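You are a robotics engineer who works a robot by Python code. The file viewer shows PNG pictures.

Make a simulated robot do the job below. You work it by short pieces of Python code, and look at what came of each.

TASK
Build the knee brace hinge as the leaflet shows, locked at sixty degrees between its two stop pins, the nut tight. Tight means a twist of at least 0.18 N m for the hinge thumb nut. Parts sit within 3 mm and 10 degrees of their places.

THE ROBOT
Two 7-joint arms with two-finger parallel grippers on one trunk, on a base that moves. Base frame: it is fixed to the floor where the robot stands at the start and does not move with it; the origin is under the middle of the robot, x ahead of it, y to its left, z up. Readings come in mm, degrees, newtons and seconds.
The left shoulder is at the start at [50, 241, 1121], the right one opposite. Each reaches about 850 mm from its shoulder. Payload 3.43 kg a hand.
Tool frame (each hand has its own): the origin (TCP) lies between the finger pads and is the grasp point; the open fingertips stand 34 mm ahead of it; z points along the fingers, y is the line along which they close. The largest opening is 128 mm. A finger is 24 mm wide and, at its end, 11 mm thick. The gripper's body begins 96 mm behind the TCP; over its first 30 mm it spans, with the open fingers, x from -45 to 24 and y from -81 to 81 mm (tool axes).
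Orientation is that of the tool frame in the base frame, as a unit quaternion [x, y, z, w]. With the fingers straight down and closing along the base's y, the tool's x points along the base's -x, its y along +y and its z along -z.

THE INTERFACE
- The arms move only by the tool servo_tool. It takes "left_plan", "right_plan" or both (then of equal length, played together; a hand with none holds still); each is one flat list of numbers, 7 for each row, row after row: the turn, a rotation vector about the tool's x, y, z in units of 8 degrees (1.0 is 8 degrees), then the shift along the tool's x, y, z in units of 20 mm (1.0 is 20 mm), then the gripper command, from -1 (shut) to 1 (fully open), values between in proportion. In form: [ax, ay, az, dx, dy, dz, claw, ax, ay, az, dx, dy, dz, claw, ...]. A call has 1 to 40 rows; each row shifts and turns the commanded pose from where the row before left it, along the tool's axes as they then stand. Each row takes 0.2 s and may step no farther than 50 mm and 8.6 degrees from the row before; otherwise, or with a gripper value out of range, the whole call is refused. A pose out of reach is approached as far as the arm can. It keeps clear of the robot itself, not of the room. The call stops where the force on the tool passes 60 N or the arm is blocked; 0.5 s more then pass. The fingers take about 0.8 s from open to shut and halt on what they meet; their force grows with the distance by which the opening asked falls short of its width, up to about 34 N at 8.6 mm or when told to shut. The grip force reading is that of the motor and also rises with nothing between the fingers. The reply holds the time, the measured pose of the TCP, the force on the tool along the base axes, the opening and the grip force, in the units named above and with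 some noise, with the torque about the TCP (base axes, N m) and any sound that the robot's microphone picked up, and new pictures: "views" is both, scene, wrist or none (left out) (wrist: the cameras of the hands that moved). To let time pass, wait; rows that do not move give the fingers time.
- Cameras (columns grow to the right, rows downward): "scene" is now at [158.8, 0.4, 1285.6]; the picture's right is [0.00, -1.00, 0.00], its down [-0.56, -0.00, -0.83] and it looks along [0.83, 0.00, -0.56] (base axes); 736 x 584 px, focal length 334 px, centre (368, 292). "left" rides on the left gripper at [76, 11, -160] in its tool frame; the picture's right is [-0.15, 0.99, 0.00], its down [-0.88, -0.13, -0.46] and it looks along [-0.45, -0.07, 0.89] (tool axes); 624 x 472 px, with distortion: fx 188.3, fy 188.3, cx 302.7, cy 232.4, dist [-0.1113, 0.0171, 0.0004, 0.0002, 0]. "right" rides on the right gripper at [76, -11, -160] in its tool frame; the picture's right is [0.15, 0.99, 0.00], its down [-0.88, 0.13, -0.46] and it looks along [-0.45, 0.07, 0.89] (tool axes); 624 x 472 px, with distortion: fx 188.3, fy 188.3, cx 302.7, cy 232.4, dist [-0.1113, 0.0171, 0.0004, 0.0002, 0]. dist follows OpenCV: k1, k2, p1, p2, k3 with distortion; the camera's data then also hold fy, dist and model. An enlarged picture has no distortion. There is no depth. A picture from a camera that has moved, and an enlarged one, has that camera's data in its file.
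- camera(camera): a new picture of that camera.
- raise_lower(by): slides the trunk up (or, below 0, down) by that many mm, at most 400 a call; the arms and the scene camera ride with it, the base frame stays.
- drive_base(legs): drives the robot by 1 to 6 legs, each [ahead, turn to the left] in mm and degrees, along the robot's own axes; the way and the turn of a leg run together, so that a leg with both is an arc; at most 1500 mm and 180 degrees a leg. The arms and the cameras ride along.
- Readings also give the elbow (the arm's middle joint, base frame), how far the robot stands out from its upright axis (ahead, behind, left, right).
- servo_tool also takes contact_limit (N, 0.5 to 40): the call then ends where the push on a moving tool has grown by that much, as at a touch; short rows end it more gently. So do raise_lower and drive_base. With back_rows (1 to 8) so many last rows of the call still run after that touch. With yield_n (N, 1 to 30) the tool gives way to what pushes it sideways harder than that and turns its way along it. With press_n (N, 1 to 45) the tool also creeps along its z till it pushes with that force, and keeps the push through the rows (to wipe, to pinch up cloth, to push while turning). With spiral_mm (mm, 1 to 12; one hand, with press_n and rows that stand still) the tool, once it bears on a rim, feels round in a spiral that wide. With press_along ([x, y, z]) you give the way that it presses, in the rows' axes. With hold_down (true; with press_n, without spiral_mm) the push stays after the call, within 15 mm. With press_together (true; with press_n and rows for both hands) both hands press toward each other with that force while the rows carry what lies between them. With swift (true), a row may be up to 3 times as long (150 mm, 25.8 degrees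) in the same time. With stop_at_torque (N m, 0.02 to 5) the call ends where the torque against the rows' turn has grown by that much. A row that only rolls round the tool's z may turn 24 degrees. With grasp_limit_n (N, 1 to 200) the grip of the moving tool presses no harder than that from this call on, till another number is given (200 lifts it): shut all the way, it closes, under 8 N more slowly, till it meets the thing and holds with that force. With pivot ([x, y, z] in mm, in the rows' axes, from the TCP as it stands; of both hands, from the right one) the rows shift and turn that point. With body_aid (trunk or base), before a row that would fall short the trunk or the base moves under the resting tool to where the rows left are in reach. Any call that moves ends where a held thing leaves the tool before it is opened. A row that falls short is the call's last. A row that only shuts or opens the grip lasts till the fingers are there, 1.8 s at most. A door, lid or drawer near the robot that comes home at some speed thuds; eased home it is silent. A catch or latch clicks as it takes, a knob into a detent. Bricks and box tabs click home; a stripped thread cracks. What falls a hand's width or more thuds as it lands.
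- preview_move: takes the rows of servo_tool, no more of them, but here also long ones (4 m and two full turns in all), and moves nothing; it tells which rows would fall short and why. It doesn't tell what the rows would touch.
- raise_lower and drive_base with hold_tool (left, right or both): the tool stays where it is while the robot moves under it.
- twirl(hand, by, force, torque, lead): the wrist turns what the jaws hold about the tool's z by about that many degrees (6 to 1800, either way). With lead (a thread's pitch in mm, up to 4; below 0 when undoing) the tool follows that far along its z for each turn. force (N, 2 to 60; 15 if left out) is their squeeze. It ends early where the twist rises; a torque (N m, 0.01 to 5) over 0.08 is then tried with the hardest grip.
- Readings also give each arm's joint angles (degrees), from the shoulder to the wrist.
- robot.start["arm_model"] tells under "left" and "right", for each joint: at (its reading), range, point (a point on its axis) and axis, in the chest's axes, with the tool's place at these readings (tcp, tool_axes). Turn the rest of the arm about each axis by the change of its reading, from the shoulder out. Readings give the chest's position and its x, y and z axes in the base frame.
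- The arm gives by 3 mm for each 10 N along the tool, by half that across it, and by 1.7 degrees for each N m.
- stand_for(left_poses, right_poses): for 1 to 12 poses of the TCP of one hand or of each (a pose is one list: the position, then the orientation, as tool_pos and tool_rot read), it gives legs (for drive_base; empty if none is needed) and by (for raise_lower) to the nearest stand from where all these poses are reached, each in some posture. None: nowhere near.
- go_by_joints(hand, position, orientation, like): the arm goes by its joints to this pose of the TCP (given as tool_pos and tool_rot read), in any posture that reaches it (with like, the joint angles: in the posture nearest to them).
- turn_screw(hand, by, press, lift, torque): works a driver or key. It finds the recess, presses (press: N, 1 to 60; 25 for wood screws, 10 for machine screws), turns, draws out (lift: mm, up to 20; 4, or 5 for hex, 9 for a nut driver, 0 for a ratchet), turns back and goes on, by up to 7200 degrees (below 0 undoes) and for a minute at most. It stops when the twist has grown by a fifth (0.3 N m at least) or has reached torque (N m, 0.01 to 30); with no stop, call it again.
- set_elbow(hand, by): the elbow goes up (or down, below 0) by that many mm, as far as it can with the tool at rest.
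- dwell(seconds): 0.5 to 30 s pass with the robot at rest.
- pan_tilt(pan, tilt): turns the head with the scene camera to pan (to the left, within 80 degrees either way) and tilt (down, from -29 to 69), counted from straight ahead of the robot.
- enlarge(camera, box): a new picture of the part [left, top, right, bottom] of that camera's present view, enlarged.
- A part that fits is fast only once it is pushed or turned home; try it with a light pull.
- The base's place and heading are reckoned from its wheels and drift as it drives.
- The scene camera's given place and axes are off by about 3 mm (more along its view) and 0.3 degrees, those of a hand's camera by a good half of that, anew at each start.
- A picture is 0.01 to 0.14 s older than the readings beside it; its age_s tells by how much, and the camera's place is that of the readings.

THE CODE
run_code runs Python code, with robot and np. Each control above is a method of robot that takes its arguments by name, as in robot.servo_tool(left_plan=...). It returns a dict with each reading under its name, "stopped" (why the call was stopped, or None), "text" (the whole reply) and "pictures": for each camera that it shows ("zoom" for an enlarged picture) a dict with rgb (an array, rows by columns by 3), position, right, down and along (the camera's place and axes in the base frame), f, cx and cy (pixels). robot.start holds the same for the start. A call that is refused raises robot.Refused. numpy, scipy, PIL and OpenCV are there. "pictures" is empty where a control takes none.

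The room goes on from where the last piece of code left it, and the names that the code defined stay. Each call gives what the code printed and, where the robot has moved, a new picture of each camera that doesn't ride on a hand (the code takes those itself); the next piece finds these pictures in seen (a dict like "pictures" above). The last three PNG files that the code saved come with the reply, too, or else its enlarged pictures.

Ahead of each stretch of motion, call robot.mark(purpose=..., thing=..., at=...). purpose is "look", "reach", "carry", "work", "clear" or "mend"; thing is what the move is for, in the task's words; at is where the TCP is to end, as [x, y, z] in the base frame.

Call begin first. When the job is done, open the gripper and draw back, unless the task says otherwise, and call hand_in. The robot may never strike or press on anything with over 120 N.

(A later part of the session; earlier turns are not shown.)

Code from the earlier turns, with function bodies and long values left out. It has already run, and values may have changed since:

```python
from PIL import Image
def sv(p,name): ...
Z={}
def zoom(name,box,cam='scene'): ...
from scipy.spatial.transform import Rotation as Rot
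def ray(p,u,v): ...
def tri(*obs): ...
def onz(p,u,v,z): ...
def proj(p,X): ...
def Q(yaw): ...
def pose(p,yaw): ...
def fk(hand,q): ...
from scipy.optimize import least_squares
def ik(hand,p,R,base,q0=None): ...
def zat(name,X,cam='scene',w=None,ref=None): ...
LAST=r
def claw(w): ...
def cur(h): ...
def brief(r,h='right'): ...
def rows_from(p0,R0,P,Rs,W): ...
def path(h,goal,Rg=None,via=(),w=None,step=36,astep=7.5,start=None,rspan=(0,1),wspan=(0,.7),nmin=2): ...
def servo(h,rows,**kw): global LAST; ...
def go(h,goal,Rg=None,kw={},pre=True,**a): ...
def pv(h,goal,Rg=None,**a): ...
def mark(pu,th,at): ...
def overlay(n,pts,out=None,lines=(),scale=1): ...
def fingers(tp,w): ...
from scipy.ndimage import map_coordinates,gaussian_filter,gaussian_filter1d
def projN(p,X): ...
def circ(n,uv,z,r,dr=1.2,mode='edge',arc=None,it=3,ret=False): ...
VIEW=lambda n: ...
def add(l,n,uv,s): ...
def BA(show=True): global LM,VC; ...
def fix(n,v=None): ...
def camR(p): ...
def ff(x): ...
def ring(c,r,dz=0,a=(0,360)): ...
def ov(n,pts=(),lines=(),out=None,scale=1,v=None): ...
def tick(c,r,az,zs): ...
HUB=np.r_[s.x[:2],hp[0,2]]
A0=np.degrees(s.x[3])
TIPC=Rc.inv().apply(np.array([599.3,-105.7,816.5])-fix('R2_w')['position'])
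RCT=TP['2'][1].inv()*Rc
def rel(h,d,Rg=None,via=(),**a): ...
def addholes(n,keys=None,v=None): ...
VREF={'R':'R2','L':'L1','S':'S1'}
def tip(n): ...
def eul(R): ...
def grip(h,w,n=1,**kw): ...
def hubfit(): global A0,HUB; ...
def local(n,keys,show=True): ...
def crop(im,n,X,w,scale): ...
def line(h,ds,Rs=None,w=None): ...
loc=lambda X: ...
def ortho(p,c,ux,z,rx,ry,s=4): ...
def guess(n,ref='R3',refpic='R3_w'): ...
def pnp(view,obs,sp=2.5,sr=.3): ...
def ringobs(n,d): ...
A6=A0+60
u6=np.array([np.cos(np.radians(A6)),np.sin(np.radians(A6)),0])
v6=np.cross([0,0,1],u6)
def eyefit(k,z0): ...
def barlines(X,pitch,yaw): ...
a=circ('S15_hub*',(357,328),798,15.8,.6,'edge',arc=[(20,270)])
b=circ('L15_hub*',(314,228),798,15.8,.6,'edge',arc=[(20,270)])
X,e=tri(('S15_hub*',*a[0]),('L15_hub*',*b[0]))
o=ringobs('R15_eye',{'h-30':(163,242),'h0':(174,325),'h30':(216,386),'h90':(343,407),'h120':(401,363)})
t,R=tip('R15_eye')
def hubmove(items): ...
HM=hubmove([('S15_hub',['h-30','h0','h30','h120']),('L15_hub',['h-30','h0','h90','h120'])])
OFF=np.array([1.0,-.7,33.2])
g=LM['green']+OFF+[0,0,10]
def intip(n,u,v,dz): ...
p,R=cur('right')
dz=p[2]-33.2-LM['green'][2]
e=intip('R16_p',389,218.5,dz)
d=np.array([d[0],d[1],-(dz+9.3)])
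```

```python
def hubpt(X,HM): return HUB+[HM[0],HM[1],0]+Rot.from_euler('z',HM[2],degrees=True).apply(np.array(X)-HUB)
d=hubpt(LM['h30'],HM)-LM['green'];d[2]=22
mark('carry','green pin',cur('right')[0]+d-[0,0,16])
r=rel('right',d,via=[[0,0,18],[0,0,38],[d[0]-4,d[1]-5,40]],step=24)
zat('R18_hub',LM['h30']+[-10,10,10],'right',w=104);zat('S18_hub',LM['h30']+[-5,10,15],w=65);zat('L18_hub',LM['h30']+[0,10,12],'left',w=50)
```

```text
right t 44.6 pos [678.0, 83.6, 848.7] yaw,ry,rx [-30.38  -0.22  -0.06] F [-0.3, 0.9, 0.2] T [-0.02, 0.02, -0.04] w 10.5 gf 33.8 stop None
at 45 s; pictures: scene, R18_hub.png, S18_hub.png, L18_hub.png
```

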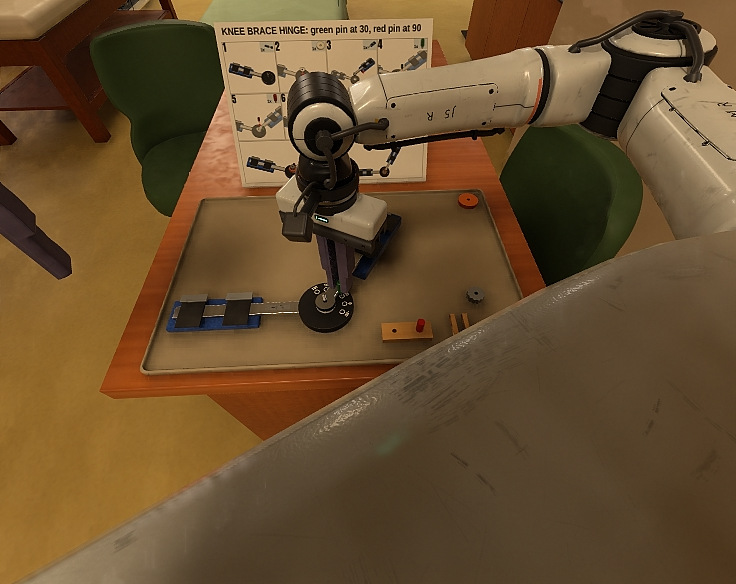

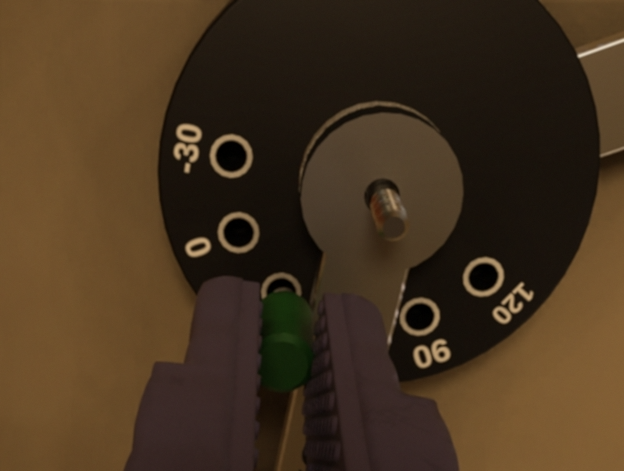

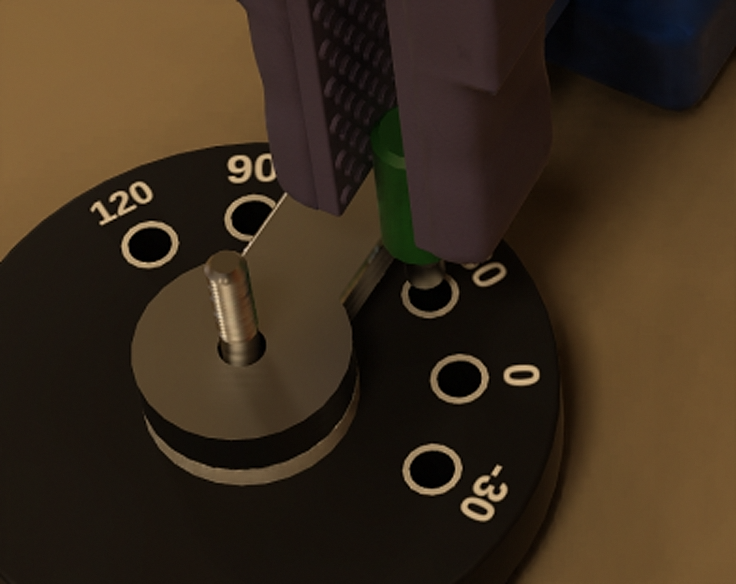

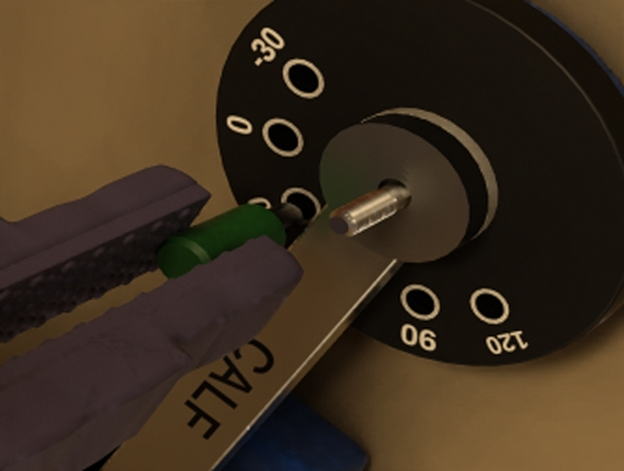

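```python
local('S18_hub',['h-30','h0','h120']);local('L18_hub',['h-30','h0','h90','h120'])
o=ringobs('R18_hub',{'h-30':(231,156),'h0':(239,232),'h90':(419,316),'h120':(483,276)});pnp('R18',o);Z['R18_hub*']=fix('R18_hub');t,R=tip('R18_hub');print(t-LM['h30'],eul(R))
def pinov(k,c,zb,out,sl=11,sc=4,w=520):
    c=np.array([c[0],c[1],zb]);ims=[];ims2=[]
    for n,az in[(f'S{k}_hub*',184),(f'L{k}_hub*',131),(f'R{k}_hub*',None)]:
        az=np.degrees(np.arctan2(*(Z[n]['position']-c)[[1,0]]));a=(az-90,az+90)
        L=[ring(c,5.8,1,a),ring(c,5.8,23),ring(c,2.5,-sl,a)]
        X=c+[0,0,5];H_=900
        def cr(im):
            u,v=(proj(n,X)*sc).astype(int);im=np.pad(im,((H_,H_),(H_,H_),(0,0)));ww=700 if n[0]=='L' else 400;return im[v+H_-440:v+H_+440,u+H_-ww//2:u+H_+ww//2]
        ims.append(cr(overlay(n,[],None,L,sc)))
    im=np.hstack(ims);Image.fromarray(im).save(out)
pinov(18,LM['h30'],801.5,'o1.png')
```

```text
S18_hub shift px [[3.7, -5.5], [3.3, -5.6], [2.8, -4.3]]
L18_hub shift px [[-1.9, 3.4], [-1.4, 3.8], [-0.3, 3.5], [-0.2, 3.3]]
pnp R18 [-1.43  0.92  1.63  0.07  0.02 -0.11] res [ 0.1 -0.2 -0.1  0.  -0.   0.1  0.1  0. ]
[ 0.15 -0.07 30.87] [-30.39   0.03  -0.02]
at 45 s; pictures: o1.png
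```

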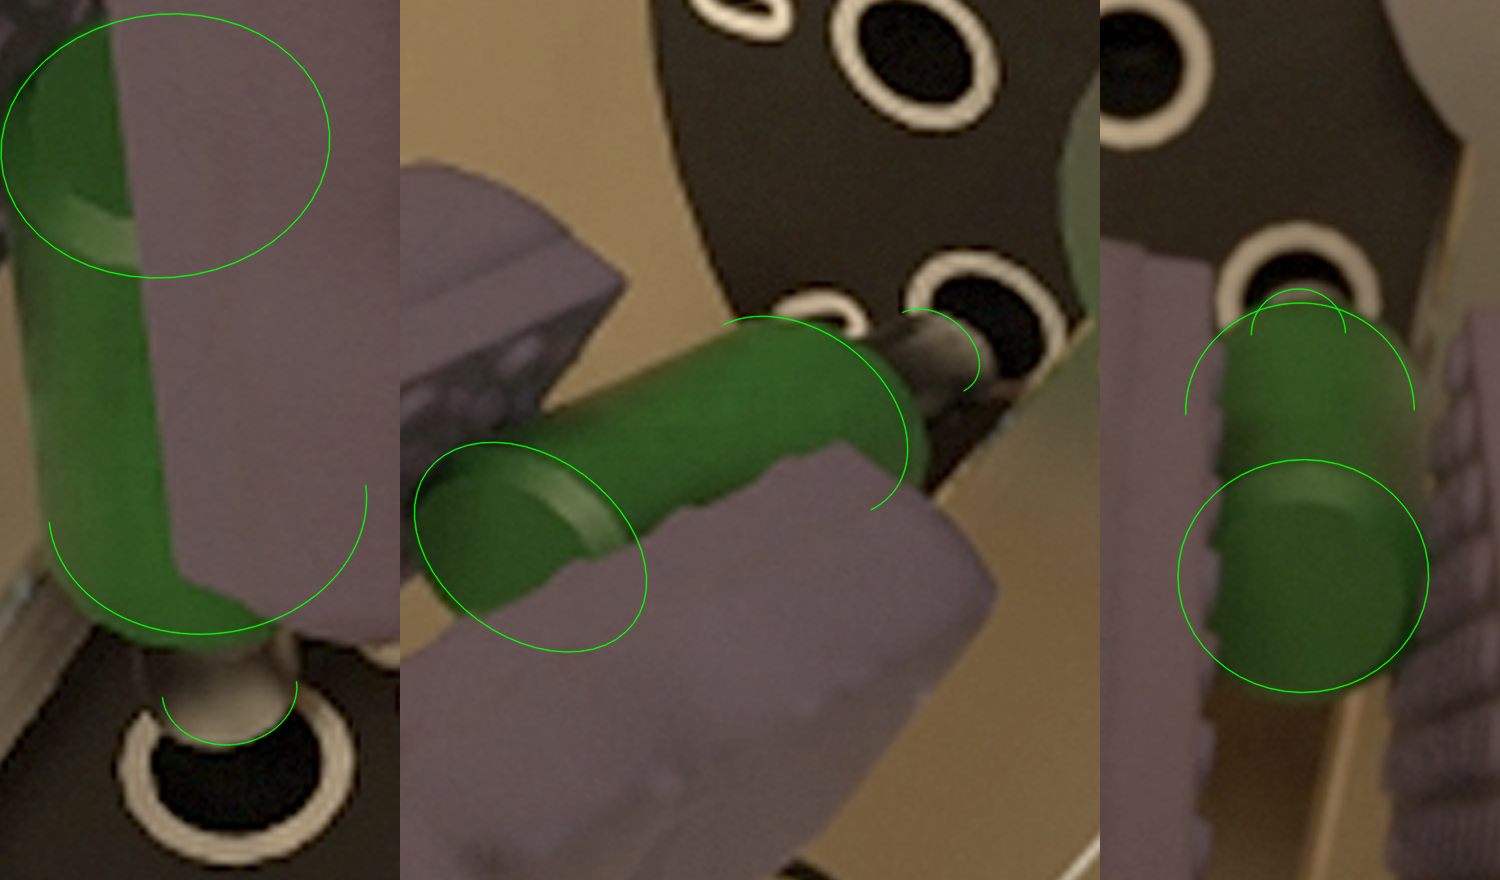

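```python
mark('carry','green pin',cur('right')[0]+[-.45,-.35,-16.5])
ds=[[-.45,-.35,-z] for z in [1.5,3.5,5.5,8,11,14,16,17]]
r=servo('right',line('right',ds),contact_limit=8);print(r['text'].split('head pan')[1])
zat('R19_hub',LM['h30']+[-10,10,10],'right',w=104);zat('S19_hub',LM['h30']+[-5,10,15],w=65);zat('L19_hub',LM['h30']+[0,10,12],'left',w=50)
```

```text
right t 46.1 pos [678.0, 83.7, 847.6] yaw,ry,rx [-30.38  -0.22  -0.06] F [-0.2, -0.6, 0.8] T [0.01, -0.01, 0.0] w 10.5 gf 34.3 stop stopped in row 5 (right hand): the force on the tool changed by as much as was asked; the commanded pose now lies on the row's line, as far along as the tool got
, tilt: [-29.9, 54.9]
stopped in row 5 (right hand): the force on the tool changed by as much as was asked; the commanded pose now lies on the row's line, as far along as the tool got
at 46 s; pictures: scene, R19_hub.png, S19_hub.png, L19_hub.png
```

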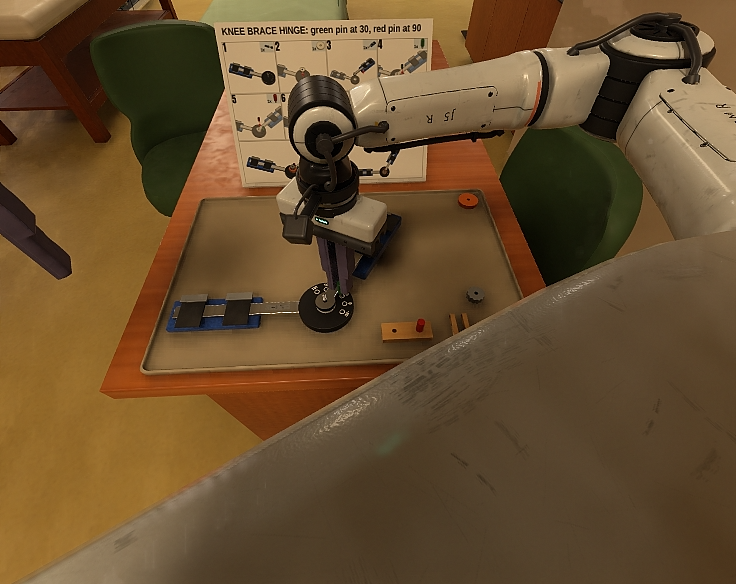

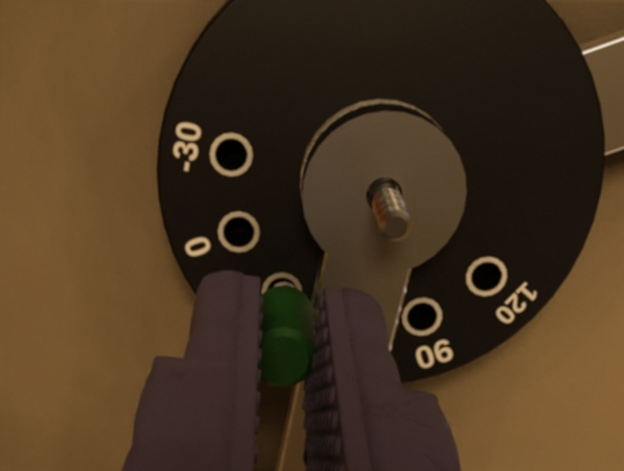

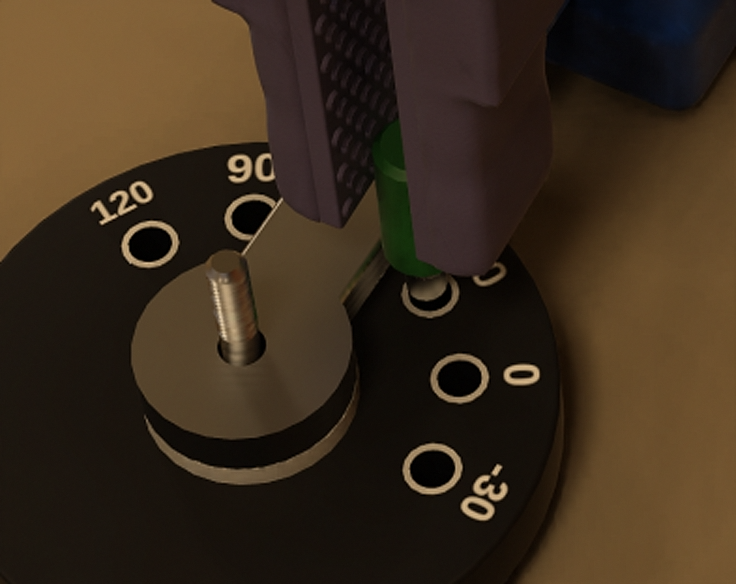

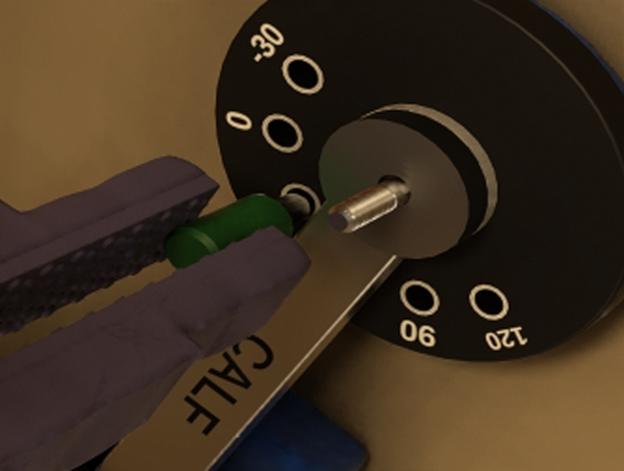

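```python
local('S19_hub',['h-30','h0','h120']);local('L19_hub',['h-30','h0','h90','h120'])
o=ringobs('R19_hub',{'h-30':(231,154),'h0':(239,231),'h90':(422,316),'h120':(487,276)});pnp('R19',o);Z['R19_hub*']=fix('R19_hub');t,R=tip('R19_hub');print(t-LM['h30'],eul(R))
pinov(19,LM['h30'],798.4,'o1.png',sl=11)
```

```text
S19_hub shift px [[4.2, -5.5], [3.2, -5.1], [2.8, -4.3]]
L19_hub shift px [[-2.2, 4.0], [-1.8, 4.2], [-0.7, 4.0], [-0.7, 3.7]]
pnp R19 [-1.54  0.87  1.57  0.06  0.04 -0.05] res [ 0.1 -0.1 -0.1  0.  -0.1  0.1  0.1 -0. ]
[-0.16 -0.09 27.82] [-30.42  -0.09   0.06]
at 46 s; pictures: o1.png
```

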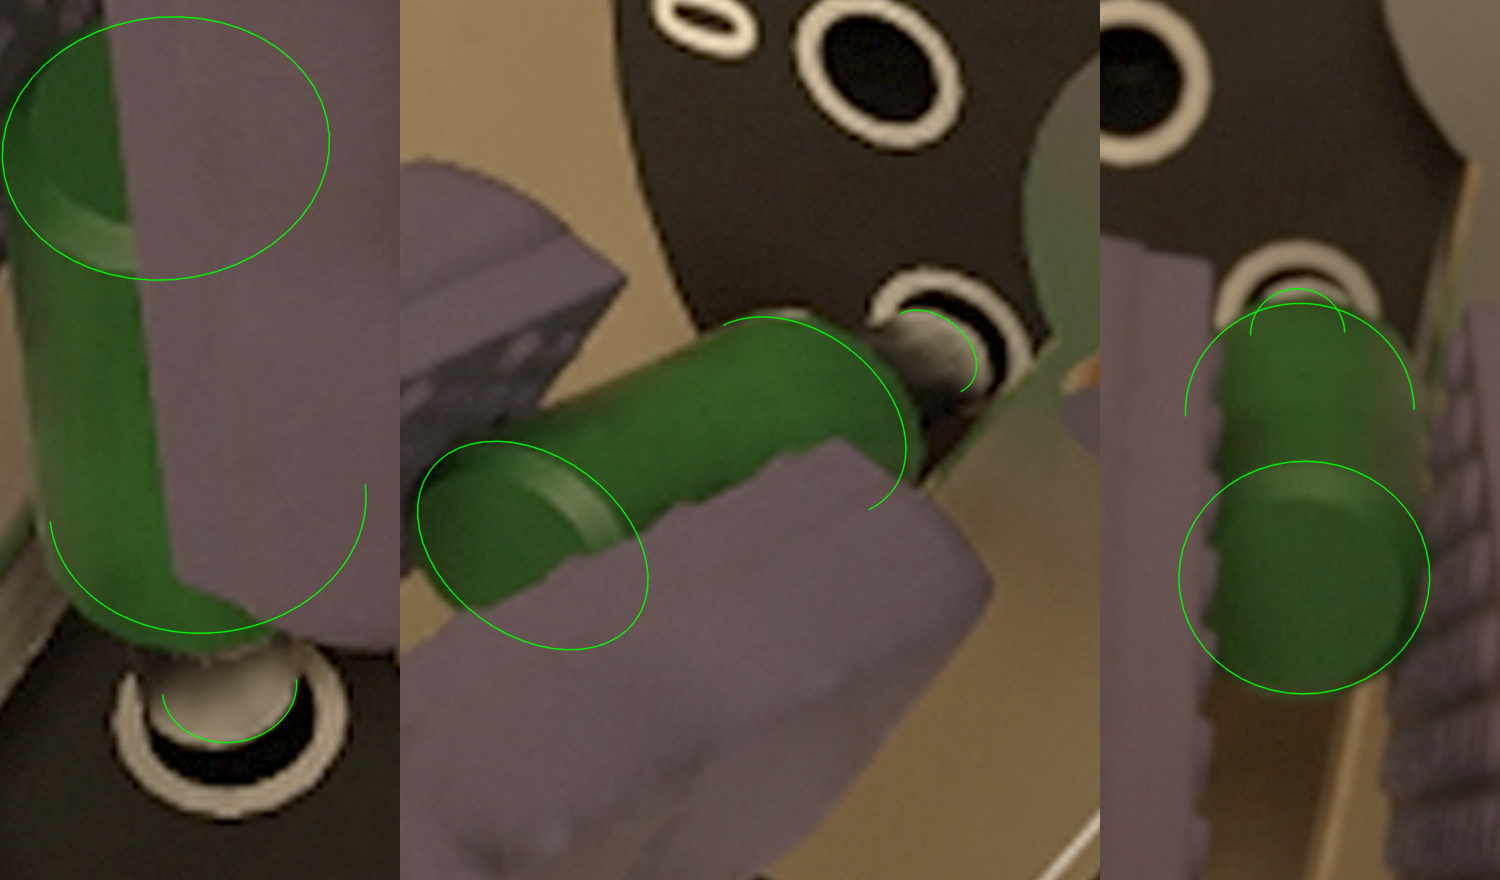

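```python
ds=[[-.3,-.45,-z] for z in [0,0,1.0,2.5,4.5,7,10,12.5,14]]
r=servo('right',line('right',ds),contact_limit=8);print(r['text'].split('head pan')[1])
zat('R20_hub',LM['h30']+[-10,10,10],'right',w=104);zat('S20_hub',LM['h30']+[-5,10,15],w=65);zat('L20_hub',LM['h30']+[0,10,12],'left',w=50)
```

```text
right t 48.0 pos [677.7, 82.4, 833.5] yaw,ry,rx [-30.38  -0.33  -0.09] F [0.1, -1.2, 6.0] T [-0.07, 0.0, 0.03] w 10.5 gf 34.2 stop None
, tilt: [-29.9, 54.9]
at 48 s; pictures: scene, R20_hub.png, S20_hub.png, L20_hub.png
```

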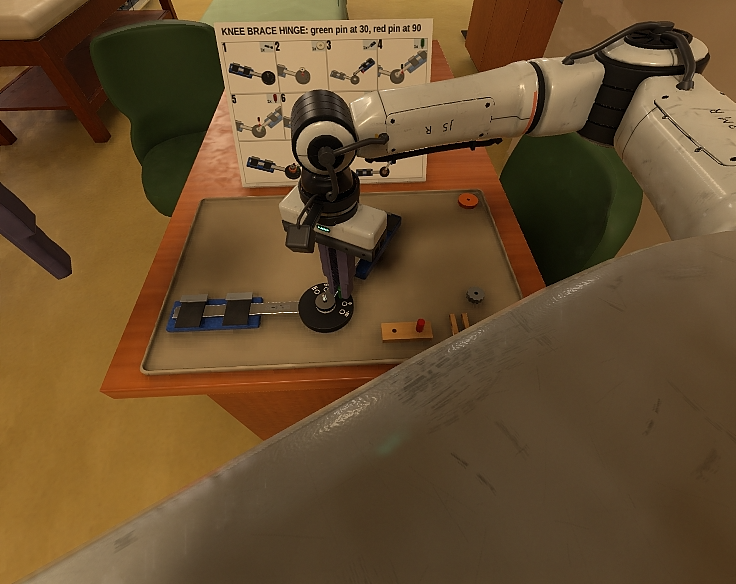

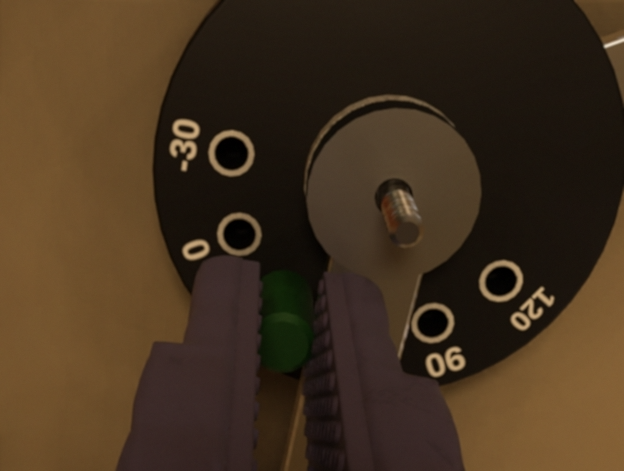

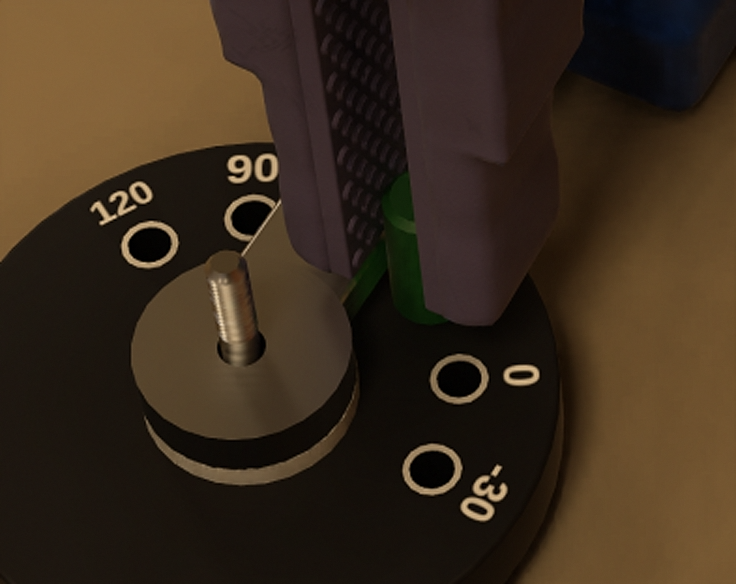

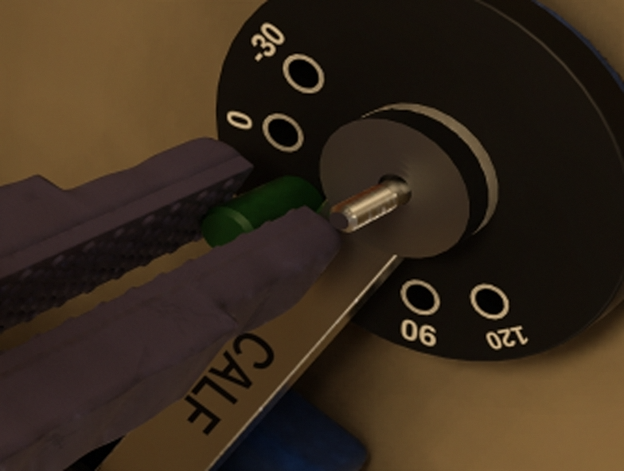

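```python
local('S20_hub',['h-30','h0','h120']);local('L20_hub',['h-30','h0','h90','h120'])
o=ringobs('R20_hub',{'h-30':(231,153),'h0':(240,234),'h90':(433,323),'h120':(501,281)});pnp('R20',o);Z['R20_hub*']=fix('R20_hub');t,R=tip('R20_hub');print(t-LM['h30'],eul(R))
pinov(20,LM['h30'],786.0,'o1.png',sl=11)
```

```text
S20_hub shift px [[4.2, -5.1], [4.4, -5.3], [3.0, -3.9]]
L20_hub shift px [[-2.7, 3.1], [-2.2, 3.3], [-1.0, 3.4], [-1.0, 3.1]]
pnp R20 [-1.91  0.08  0.58  0.02  0.05 -0.17] res [ 0.2 -0.3 -0.2  0.1 -0.1  0.2 -0.   0. ]
[-0.54 -0.55 16.02] [-30.44  -0.04  -0.07]
at 48 s; pictures: o1.png
```

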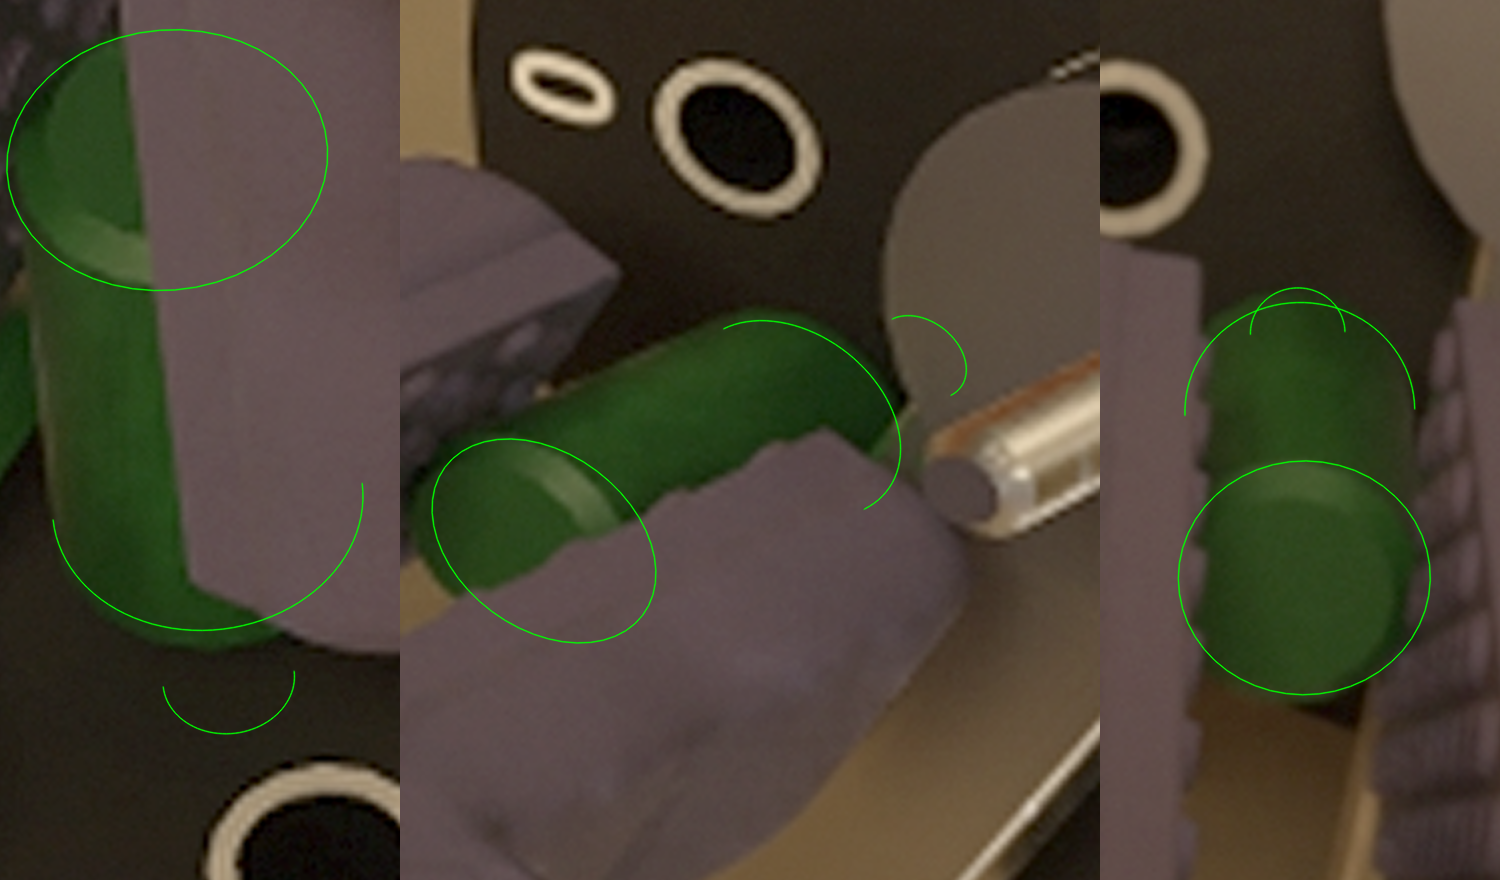

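```python
mark('work','green pin',cur('right')[0])
r=servo('right',line('right',[[0,0,-z] for z in[1.5,3,4.2]]),contact_limit=20);print(r['text'].split('head pan')[1])
def rpose(k,keys=('h-30','h0','h90','h120'),prev=None,c=None):
    n=f'R{k}_hub';zat(n,HUB+[5,-10,10] if c is None else c,'right',w=104);o=[]
    p=fix(n,VC[prev]);im=Z[n]['rgb'].astype(float).sum(-1)
    # coarse shift by ring template score
    th=np.radians(np.arange(0,360,20));best=None
    U=np.concatenate([projN(p,LM[q]+3.77*np.c_[np.cos(th),np.sin(th),0*th]) for q in keys]);V=np.concatenate([projN(p,LM[q]+2*np.c_[np.cos(th),np.sin(th),0*th]) for q in keys])
    W_=np.concatenate([projN(p,LM[q]+5.3*np.c_[np.cos(th),np.sin(th),0*th]) for q in keys])
    S=np.array([(a,b) for a in range(-36,37,2) for b in range(-36,37,2)])
    f=lambda U:map_coordinates(im,[U[None,:,1]+S[:,1:2],U[None,:,0]+S[:,0:1]],order=1).mean(1)
    s=S[np.argmax(2*f(U)-f(V)-f(W_))]
    for q in keys:
        uv,c_,r_,e=circ(n,proj(p,LM[q])+s,785,3.8,1.1,'ridge')
        if abs(r_-3.77)<.2 and e<.12:o.append((q,n,uv,.6))
    pnp(f'R{k}',o);Z[n+'*']=fix(n);return tip(n)
t,R=rpose(21,prev='R20');print(t-LM['h30'])
```

```text
right t 48.9 pos [678.0, 82.5, 833.3] yaw,ry,rx [-30.27  -0.14   0.08] F [-0.9, -0.5, 15.6] T [-0.08, 0.0, 0.02] w 10.5 gf 34.0 stop None
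, tilt: [-29.9, 54.9]
pnp R21 [-1.75  0.41  2.8   0.04  0.   -0.12] res [ 0.1 -0.2 -0.2 -0.  -0.1  0.2  0.1  0. ]
[-0.44 -0.37 15.85]
at 49 s; pictures: scene, R21_hub.png
```

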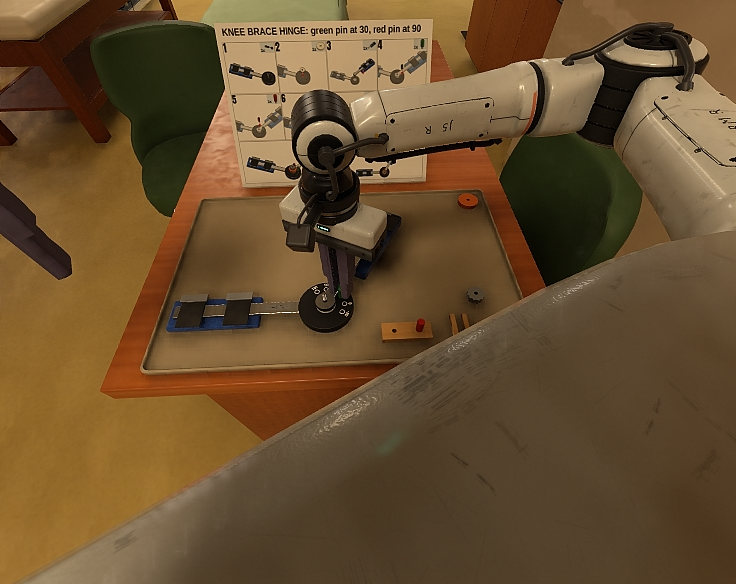

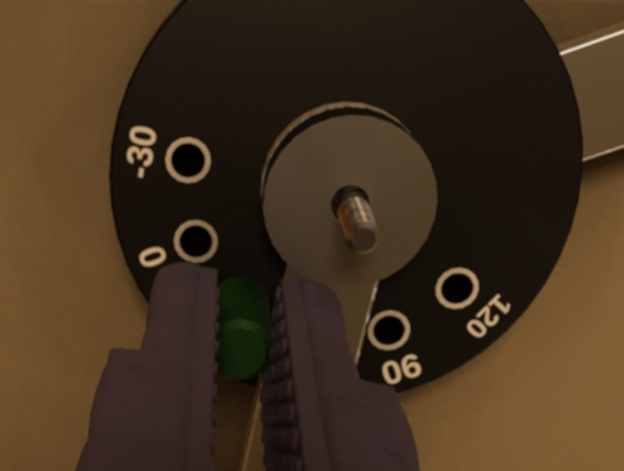

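```python
r=servo('right',line('right',[[0,0,z] for z in[3,6,7.4,7.4,7.4,7.4]]));print(r['text'])
t,R=rpose(22,prev='R21');print(t-LM['h30'])
zat('S22_hub',LM['h30']+[-5,10,15],w=65);zat('L22_hub',LM['h30']+[0,10,12],'left',w=50)
local('S22_hub',['h-30','h0','h120']);local('L22_hub',['h-30','h0','h90','h120']);
```

```text
right t 50.2 pos [677.6, 81.5, 835.5] yaw,ry,rx [-30.27   0.11   0.03] F [0.0, -0.2, -0.7] T [0.04, -0.02, -0.03] w 10.5 gf 34.1 stop None
clock: 50.2
left_tool_pos: [528.5, 370.6, 1066.9]
left_tool_rot: [-0.216, 0.976, 0.0, 0.002]
left_force: [0.8, 0.0, -0.3]
left_mean force: [0.04, 0.1, 0.0]
left_ft_torque: [0.06, 0.03, -0.01]
left_width: 128.1
left_grip_force: 0.1
left_joint angles: [114.7, 39.5, -86.2, 102.6, -66.6, 104.3, -113.1]
left_elbow: [302.0, 550.1, 1220.1]
right_tool_pos: [677.6, 81.5, 835.5]
right_tool_rot: [0.261, 0.965, 0.0, -0.001]
right_force: [0.0, -0.2, -0.7]
right_mean force: [0.88, 0.96, -0.19]
right_ft_torque: [0.04, -0.02, -0.03]
right_width: 10.5
right_grip_force: 34.1
right_joint angles: [86.4, 40.9, -93.6, 109.0, -94.4, 85.3, -56.6]
right_elbow: [674.1, -217.5, 1097.5]
right joints allow a turn about the tool's z of: [230.0, -110.0]
trunk travel left (down, up): [-286.0, 115.0]
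robot x, y, heading: [227.5, 50.7, 25.0]
stands out: [492.0, 280.0, 484.0, 488.0]
chest position: [226.3, 49.2, 1115.1]
chest axes: [[0.9081, 0.4188, -0.0001], [-0.4188, 0.9081, 0.0], [0.0, 0.0001, 1.0]]
head pan, tilt: [-29.9, 54.9]
pnp R22 [-1.22  0.33  2.2   0.04 -0.   -0.09] res [ 0.  -0.1 -0.1 -0.  -0.   0.1  0.1  0.1]
[-0.16 -0.65 16.69]
S22_hub shift px [[4.6, -4.0], [4.2, -4.4], [3.6, -3.3]]
L22_hub shift px [[-3.0, 2.0], [-2.6, 2.3], [-1.7, 2.3], [-1.5, 2.2]]
at 50 s; pictures: scene, R22_hub.png, S22_hub.png, L22_hub.png
```

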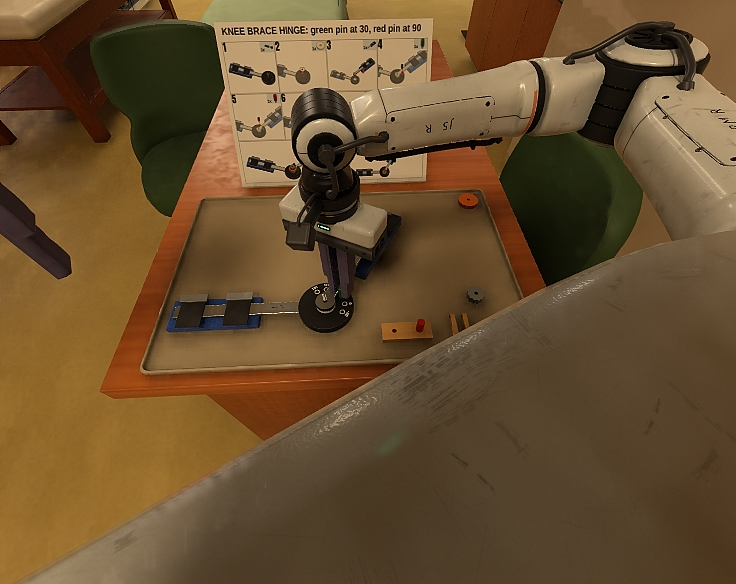

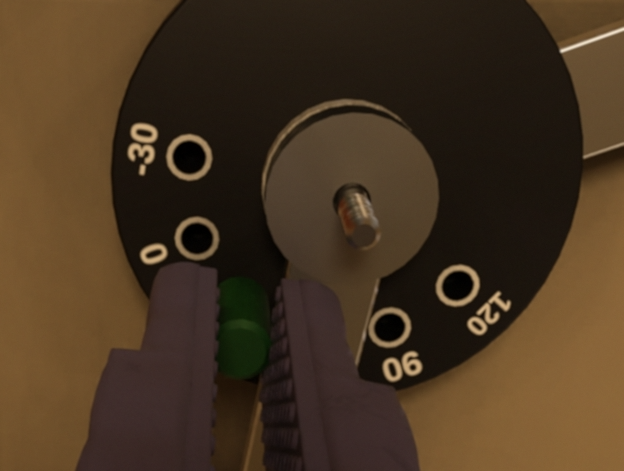

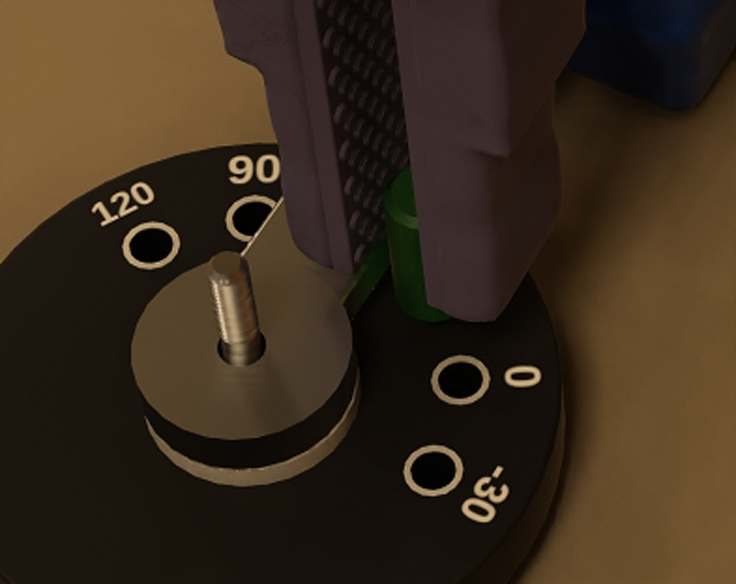

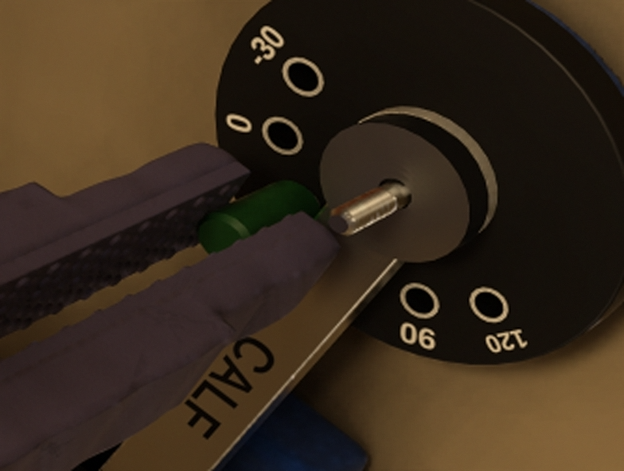

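```python
r=servo('right',line('right',[[.15,.15,-z] for z in[2,6,10,12.5,13.5]]),contact_limit=34);print(r['text'].split('head pan')[1])
t,R=rpose(23,prev='R22');print(t-LM['h30'])
```

```text
right t 51.4 pos [680.0, 82.7, 834.6] yaw,ry,rx [-30.38  -0.22  -0.06] F [-2.7, -3.6, 25.5] T [-0.16, 0.09, 0.0] w 10.5 gf 34.3 stop None
, tilt: [-29.9, 54.9]
pnp R23 [-1.72  1.31  0.91  0.06  0.05 -0.04] res [ 0.1 -0.2 -0.1  0.1 -0.   0.2  0.  -0.1]
[-0.07 -0.47 15.63]
at 51 s; pictures: scene, R23_hub.png
```

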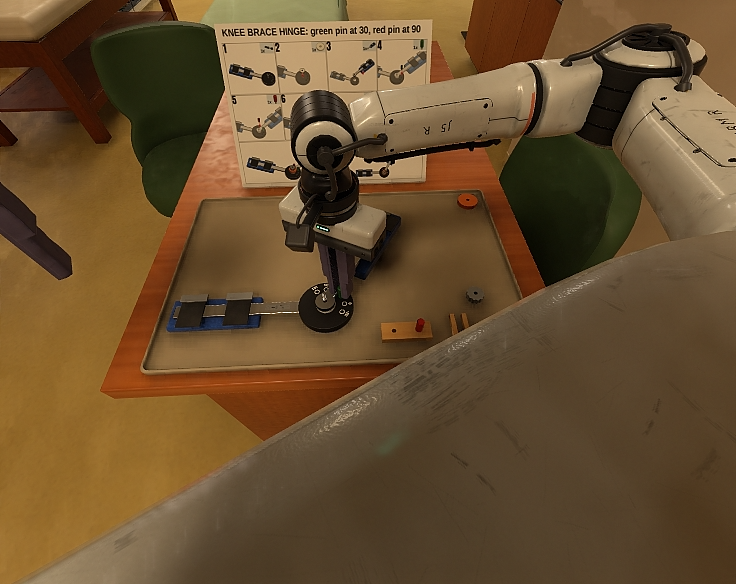

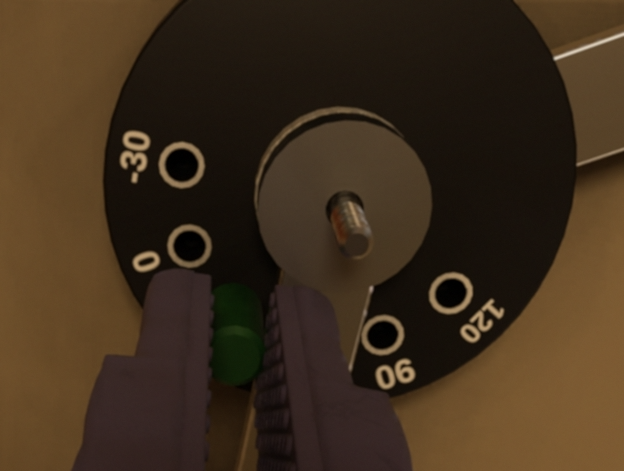

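```python
r=servo('right',line('right',[[0,0,z] for z in[4,9,12.5,13.3,13.3,13.3]]));print(r['right_mean force'],r['chest position'])
t,R=rpose(24,prev='R23');print(t-LM['h30'])
```

```text
right t 52.7 pos [676.8, 82.1, 835.4] yaw,ry,rx [-30.27  -0.08  -0.14] F [-0.1, 0.8, -0.8] T [0.04, -0.06, 0.01] w 10.5 gf 33.7 stop None
[0.97, 0.5, -0.25] [226.3, 48.2, 1115.6]
pnp R24 [-2.08  0.88  2.8   0.06  0.03 -0.05] res [-0.  -0.2 -0.1  0.   0.   0.2  0.1 -0. ]
[-0.28 -0.05 17.15]
at 53 s; pictures: scene, R24_hub.png
```

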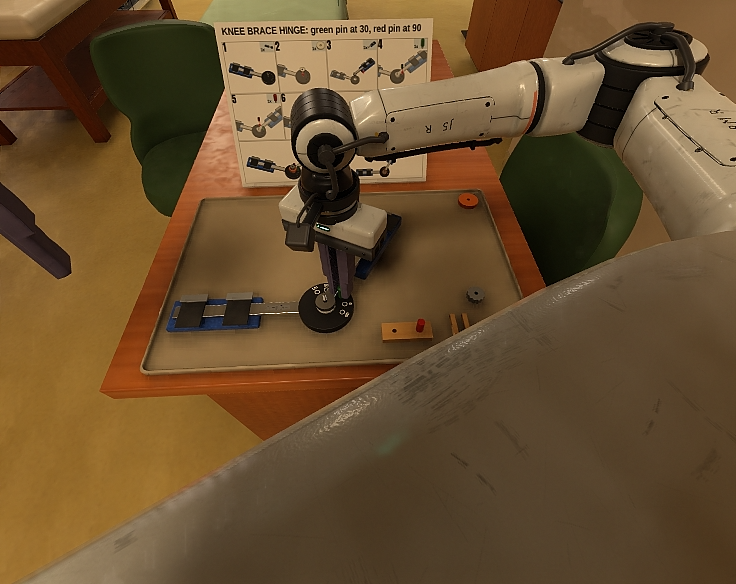

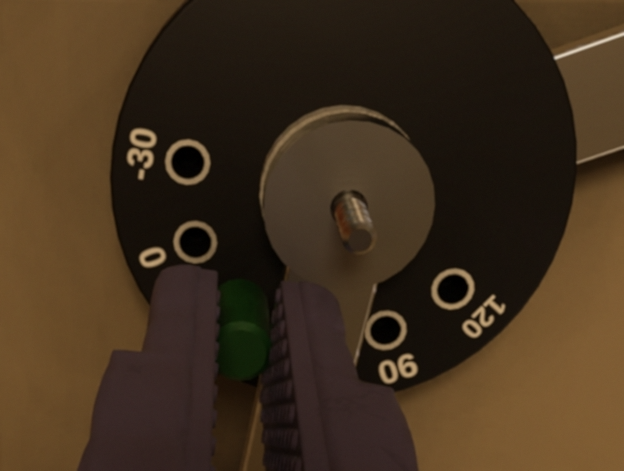

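```python
r=servo('right',line('right',[[0,0,-1.4]]))
mark('clear','green pin',cur('right')[0])
r=grip('right',22)
g=LM['red']+OFF+[0,0,10]
mark('reach','red pin',g-[0,0,19])
p,_=cur('right')
r=go('right',g,Q(25),via=[p+[0,0,20],p+[0,0,40],g+[3,5,28]],rspan=(.15,.9),w=25)
zat('R25_hub',HUB,'right',w=104);zat('R25_nut',LM['nut'],'right',w=104);zat('L25_p',LM['red'],'left',w=55);zat('L25_hub',HUB+[10,0,12],'left',w=55);zat('S25_p',LM['red'],w=80)
zat('R25_p',LM['red']+[0,15,0],'right',w=104);zat('S25_hub',HUB+[10,0,15],w=80);zat('S25_c',HUB+120*u6,w=160)
HM=hubmove([('S25_hub',['h-30','h0','h120']),('L25_hub',['h-30','h0','h90','h120'])])
```

```text
right t 53.2 pos [678.6, 83.2, 833.8] yaw,ry,rx [-30.27  -0.08  -0.14] F [0.2, 0.1, 1.7] T [0.03, -0.04, -0.01] w 10.5 gf 34.2 stop None
right t 53.9 pos [677.0, 82.9, 833.7] yaw,ry,rx [-30.27  -0.08  -0.14] F [0.2, 0.5, -0.2] T [-0.01, 0.02, 0.0] w 22.5 gf 0.1 stop None
right t 57.2 pos [608.5, -38.2, 847.3] yaw,ry,rx [25.18 -0.02 -0.11] F [-0.9, 0.0, -0.7] T [0.0, 0.02, 0.0] w 25.6 gf 0.1 stop None
hub moved [ 0.26 -0.6   0.14] n 7 rms 0.051
at 57 s; pictures: scene, R25_p.png, S25_hub.png, S25_c.png
```

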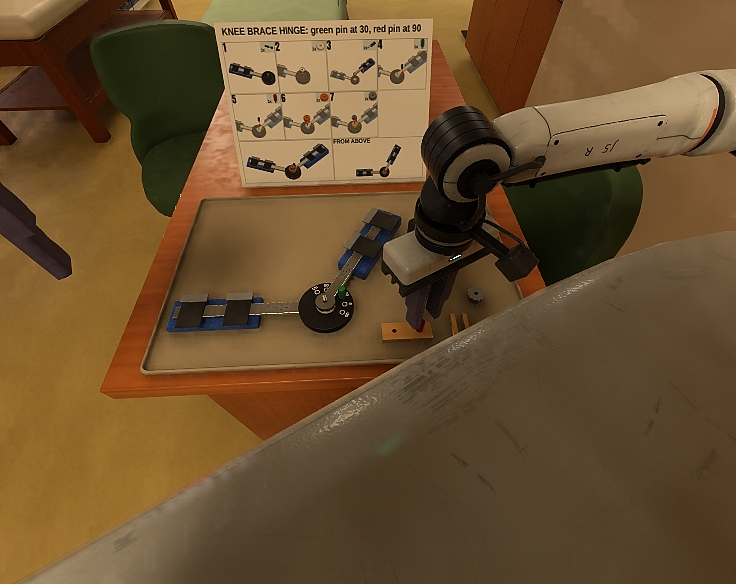

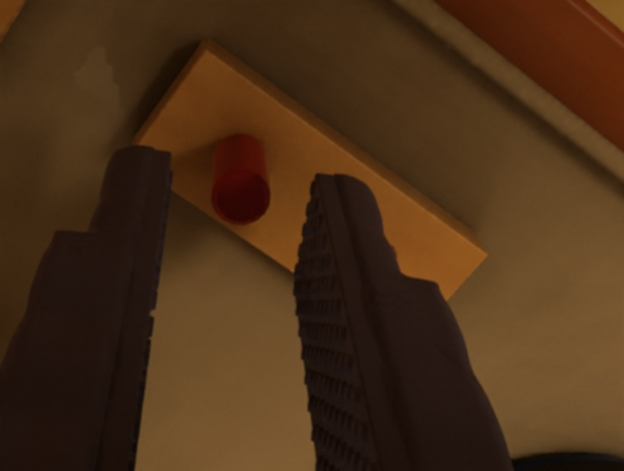

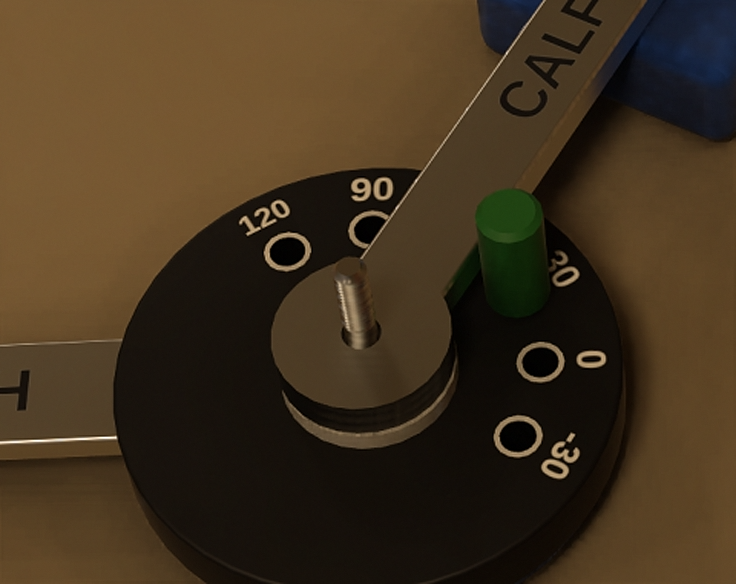

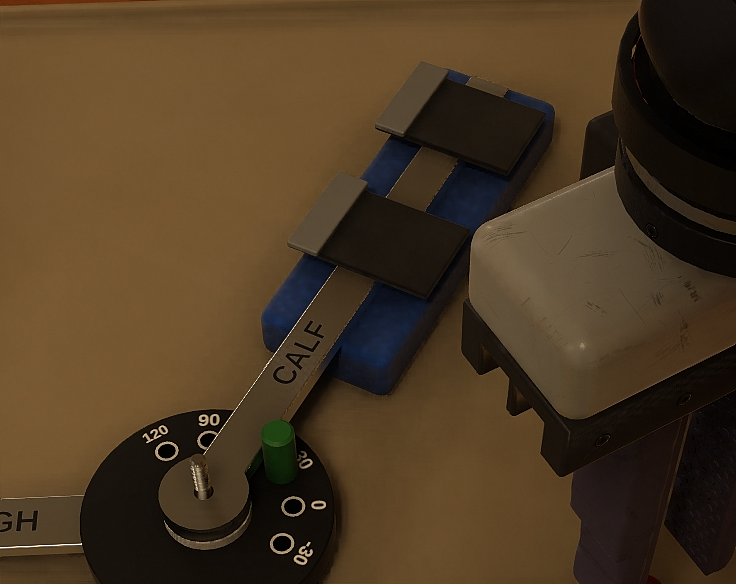

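```python
P=fix('S25_c',VC['S1']);end=(onz(P,471,76,797.4)+onz(P,508,88,797.4))/2;Z['_']=fix('S25_hub',VC['S1']);ey=circ('_',(362,334),797.5,15.8,.6,'edge',arc=[(20,270)])[1]
print('calf angle',np.degrees(np.arctan2(*(end-ey)[[1,0]]))-A0-HM[2],'eye off',ey-hubpt(HUB,HM))
p,R=cur('right');dz=846.8-33.2-803.8;e=intip('R25_p',241,198.5,dz);d=R.apply(e);print(e,d)
d=np.array([d[0],d[1],-(dz+10)])
r=rel('right',d,via=[[d[0],d[1],-8]],step=9)
r=grip('right',0,grasp_limit_n=200)
zat('R26_p',LM['red'],'right',w=80)
if 9<r['right_width']<12.5:
    d=hubpt(LM['h90'],HM)-LM['red'];d[2]=23
    mark('carry','red pin',cur('right')[0]+d-[0,0,16])
    r=rel('right',d,via=[[0,0,25],[0,0,62],[d[0],d[1],62],[d[0],d[1],42]],step=30)
    zat('S27_hub',LM['h90']+[-8,-8,15],w=65);zat('L27_hub',LM['h90']+[-12,-10,10],'left',w=50);zat('R27_hub',LM['h90']+[-15,-10,10],'right',w=104)
```

```text
calf angle 59.972346499773835 eye off [ 0.06 -0.03 12.  ]
[0.97 1.31 9.8 ] [-1.43  0.75 -9.8 ]
right t 58.5 pos [606.6, -37.0, 827.7] yaw,ry,rx [25.07  0.09 -0.14] F [0.0, -0.3, 0.3] T [-0.01, -0.01, -0.03] w 25.6 gf 0.0 stop None
right t 59.2 pos [606.4, -37.3, 827.7] yaw,ry,rx [25.07  0.09 -0.14] F [0.1, -0.3, 0.1] T [0.03, 0.01, -0.01] w 10.5 gf 34.0 stop None
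right t 62.2 pos [695.3, 109.2, 850.8] yaw,ry,rx [25.07  0.09 -0.14] F [0.2, -0.9, 0.1] T [-0.03, -0.01, 0.02] w 10.5 gf 34.0 stop None
at 62 s; pictures: scene, S27_hub.png, L27_hub.png, R27_hub.png
```

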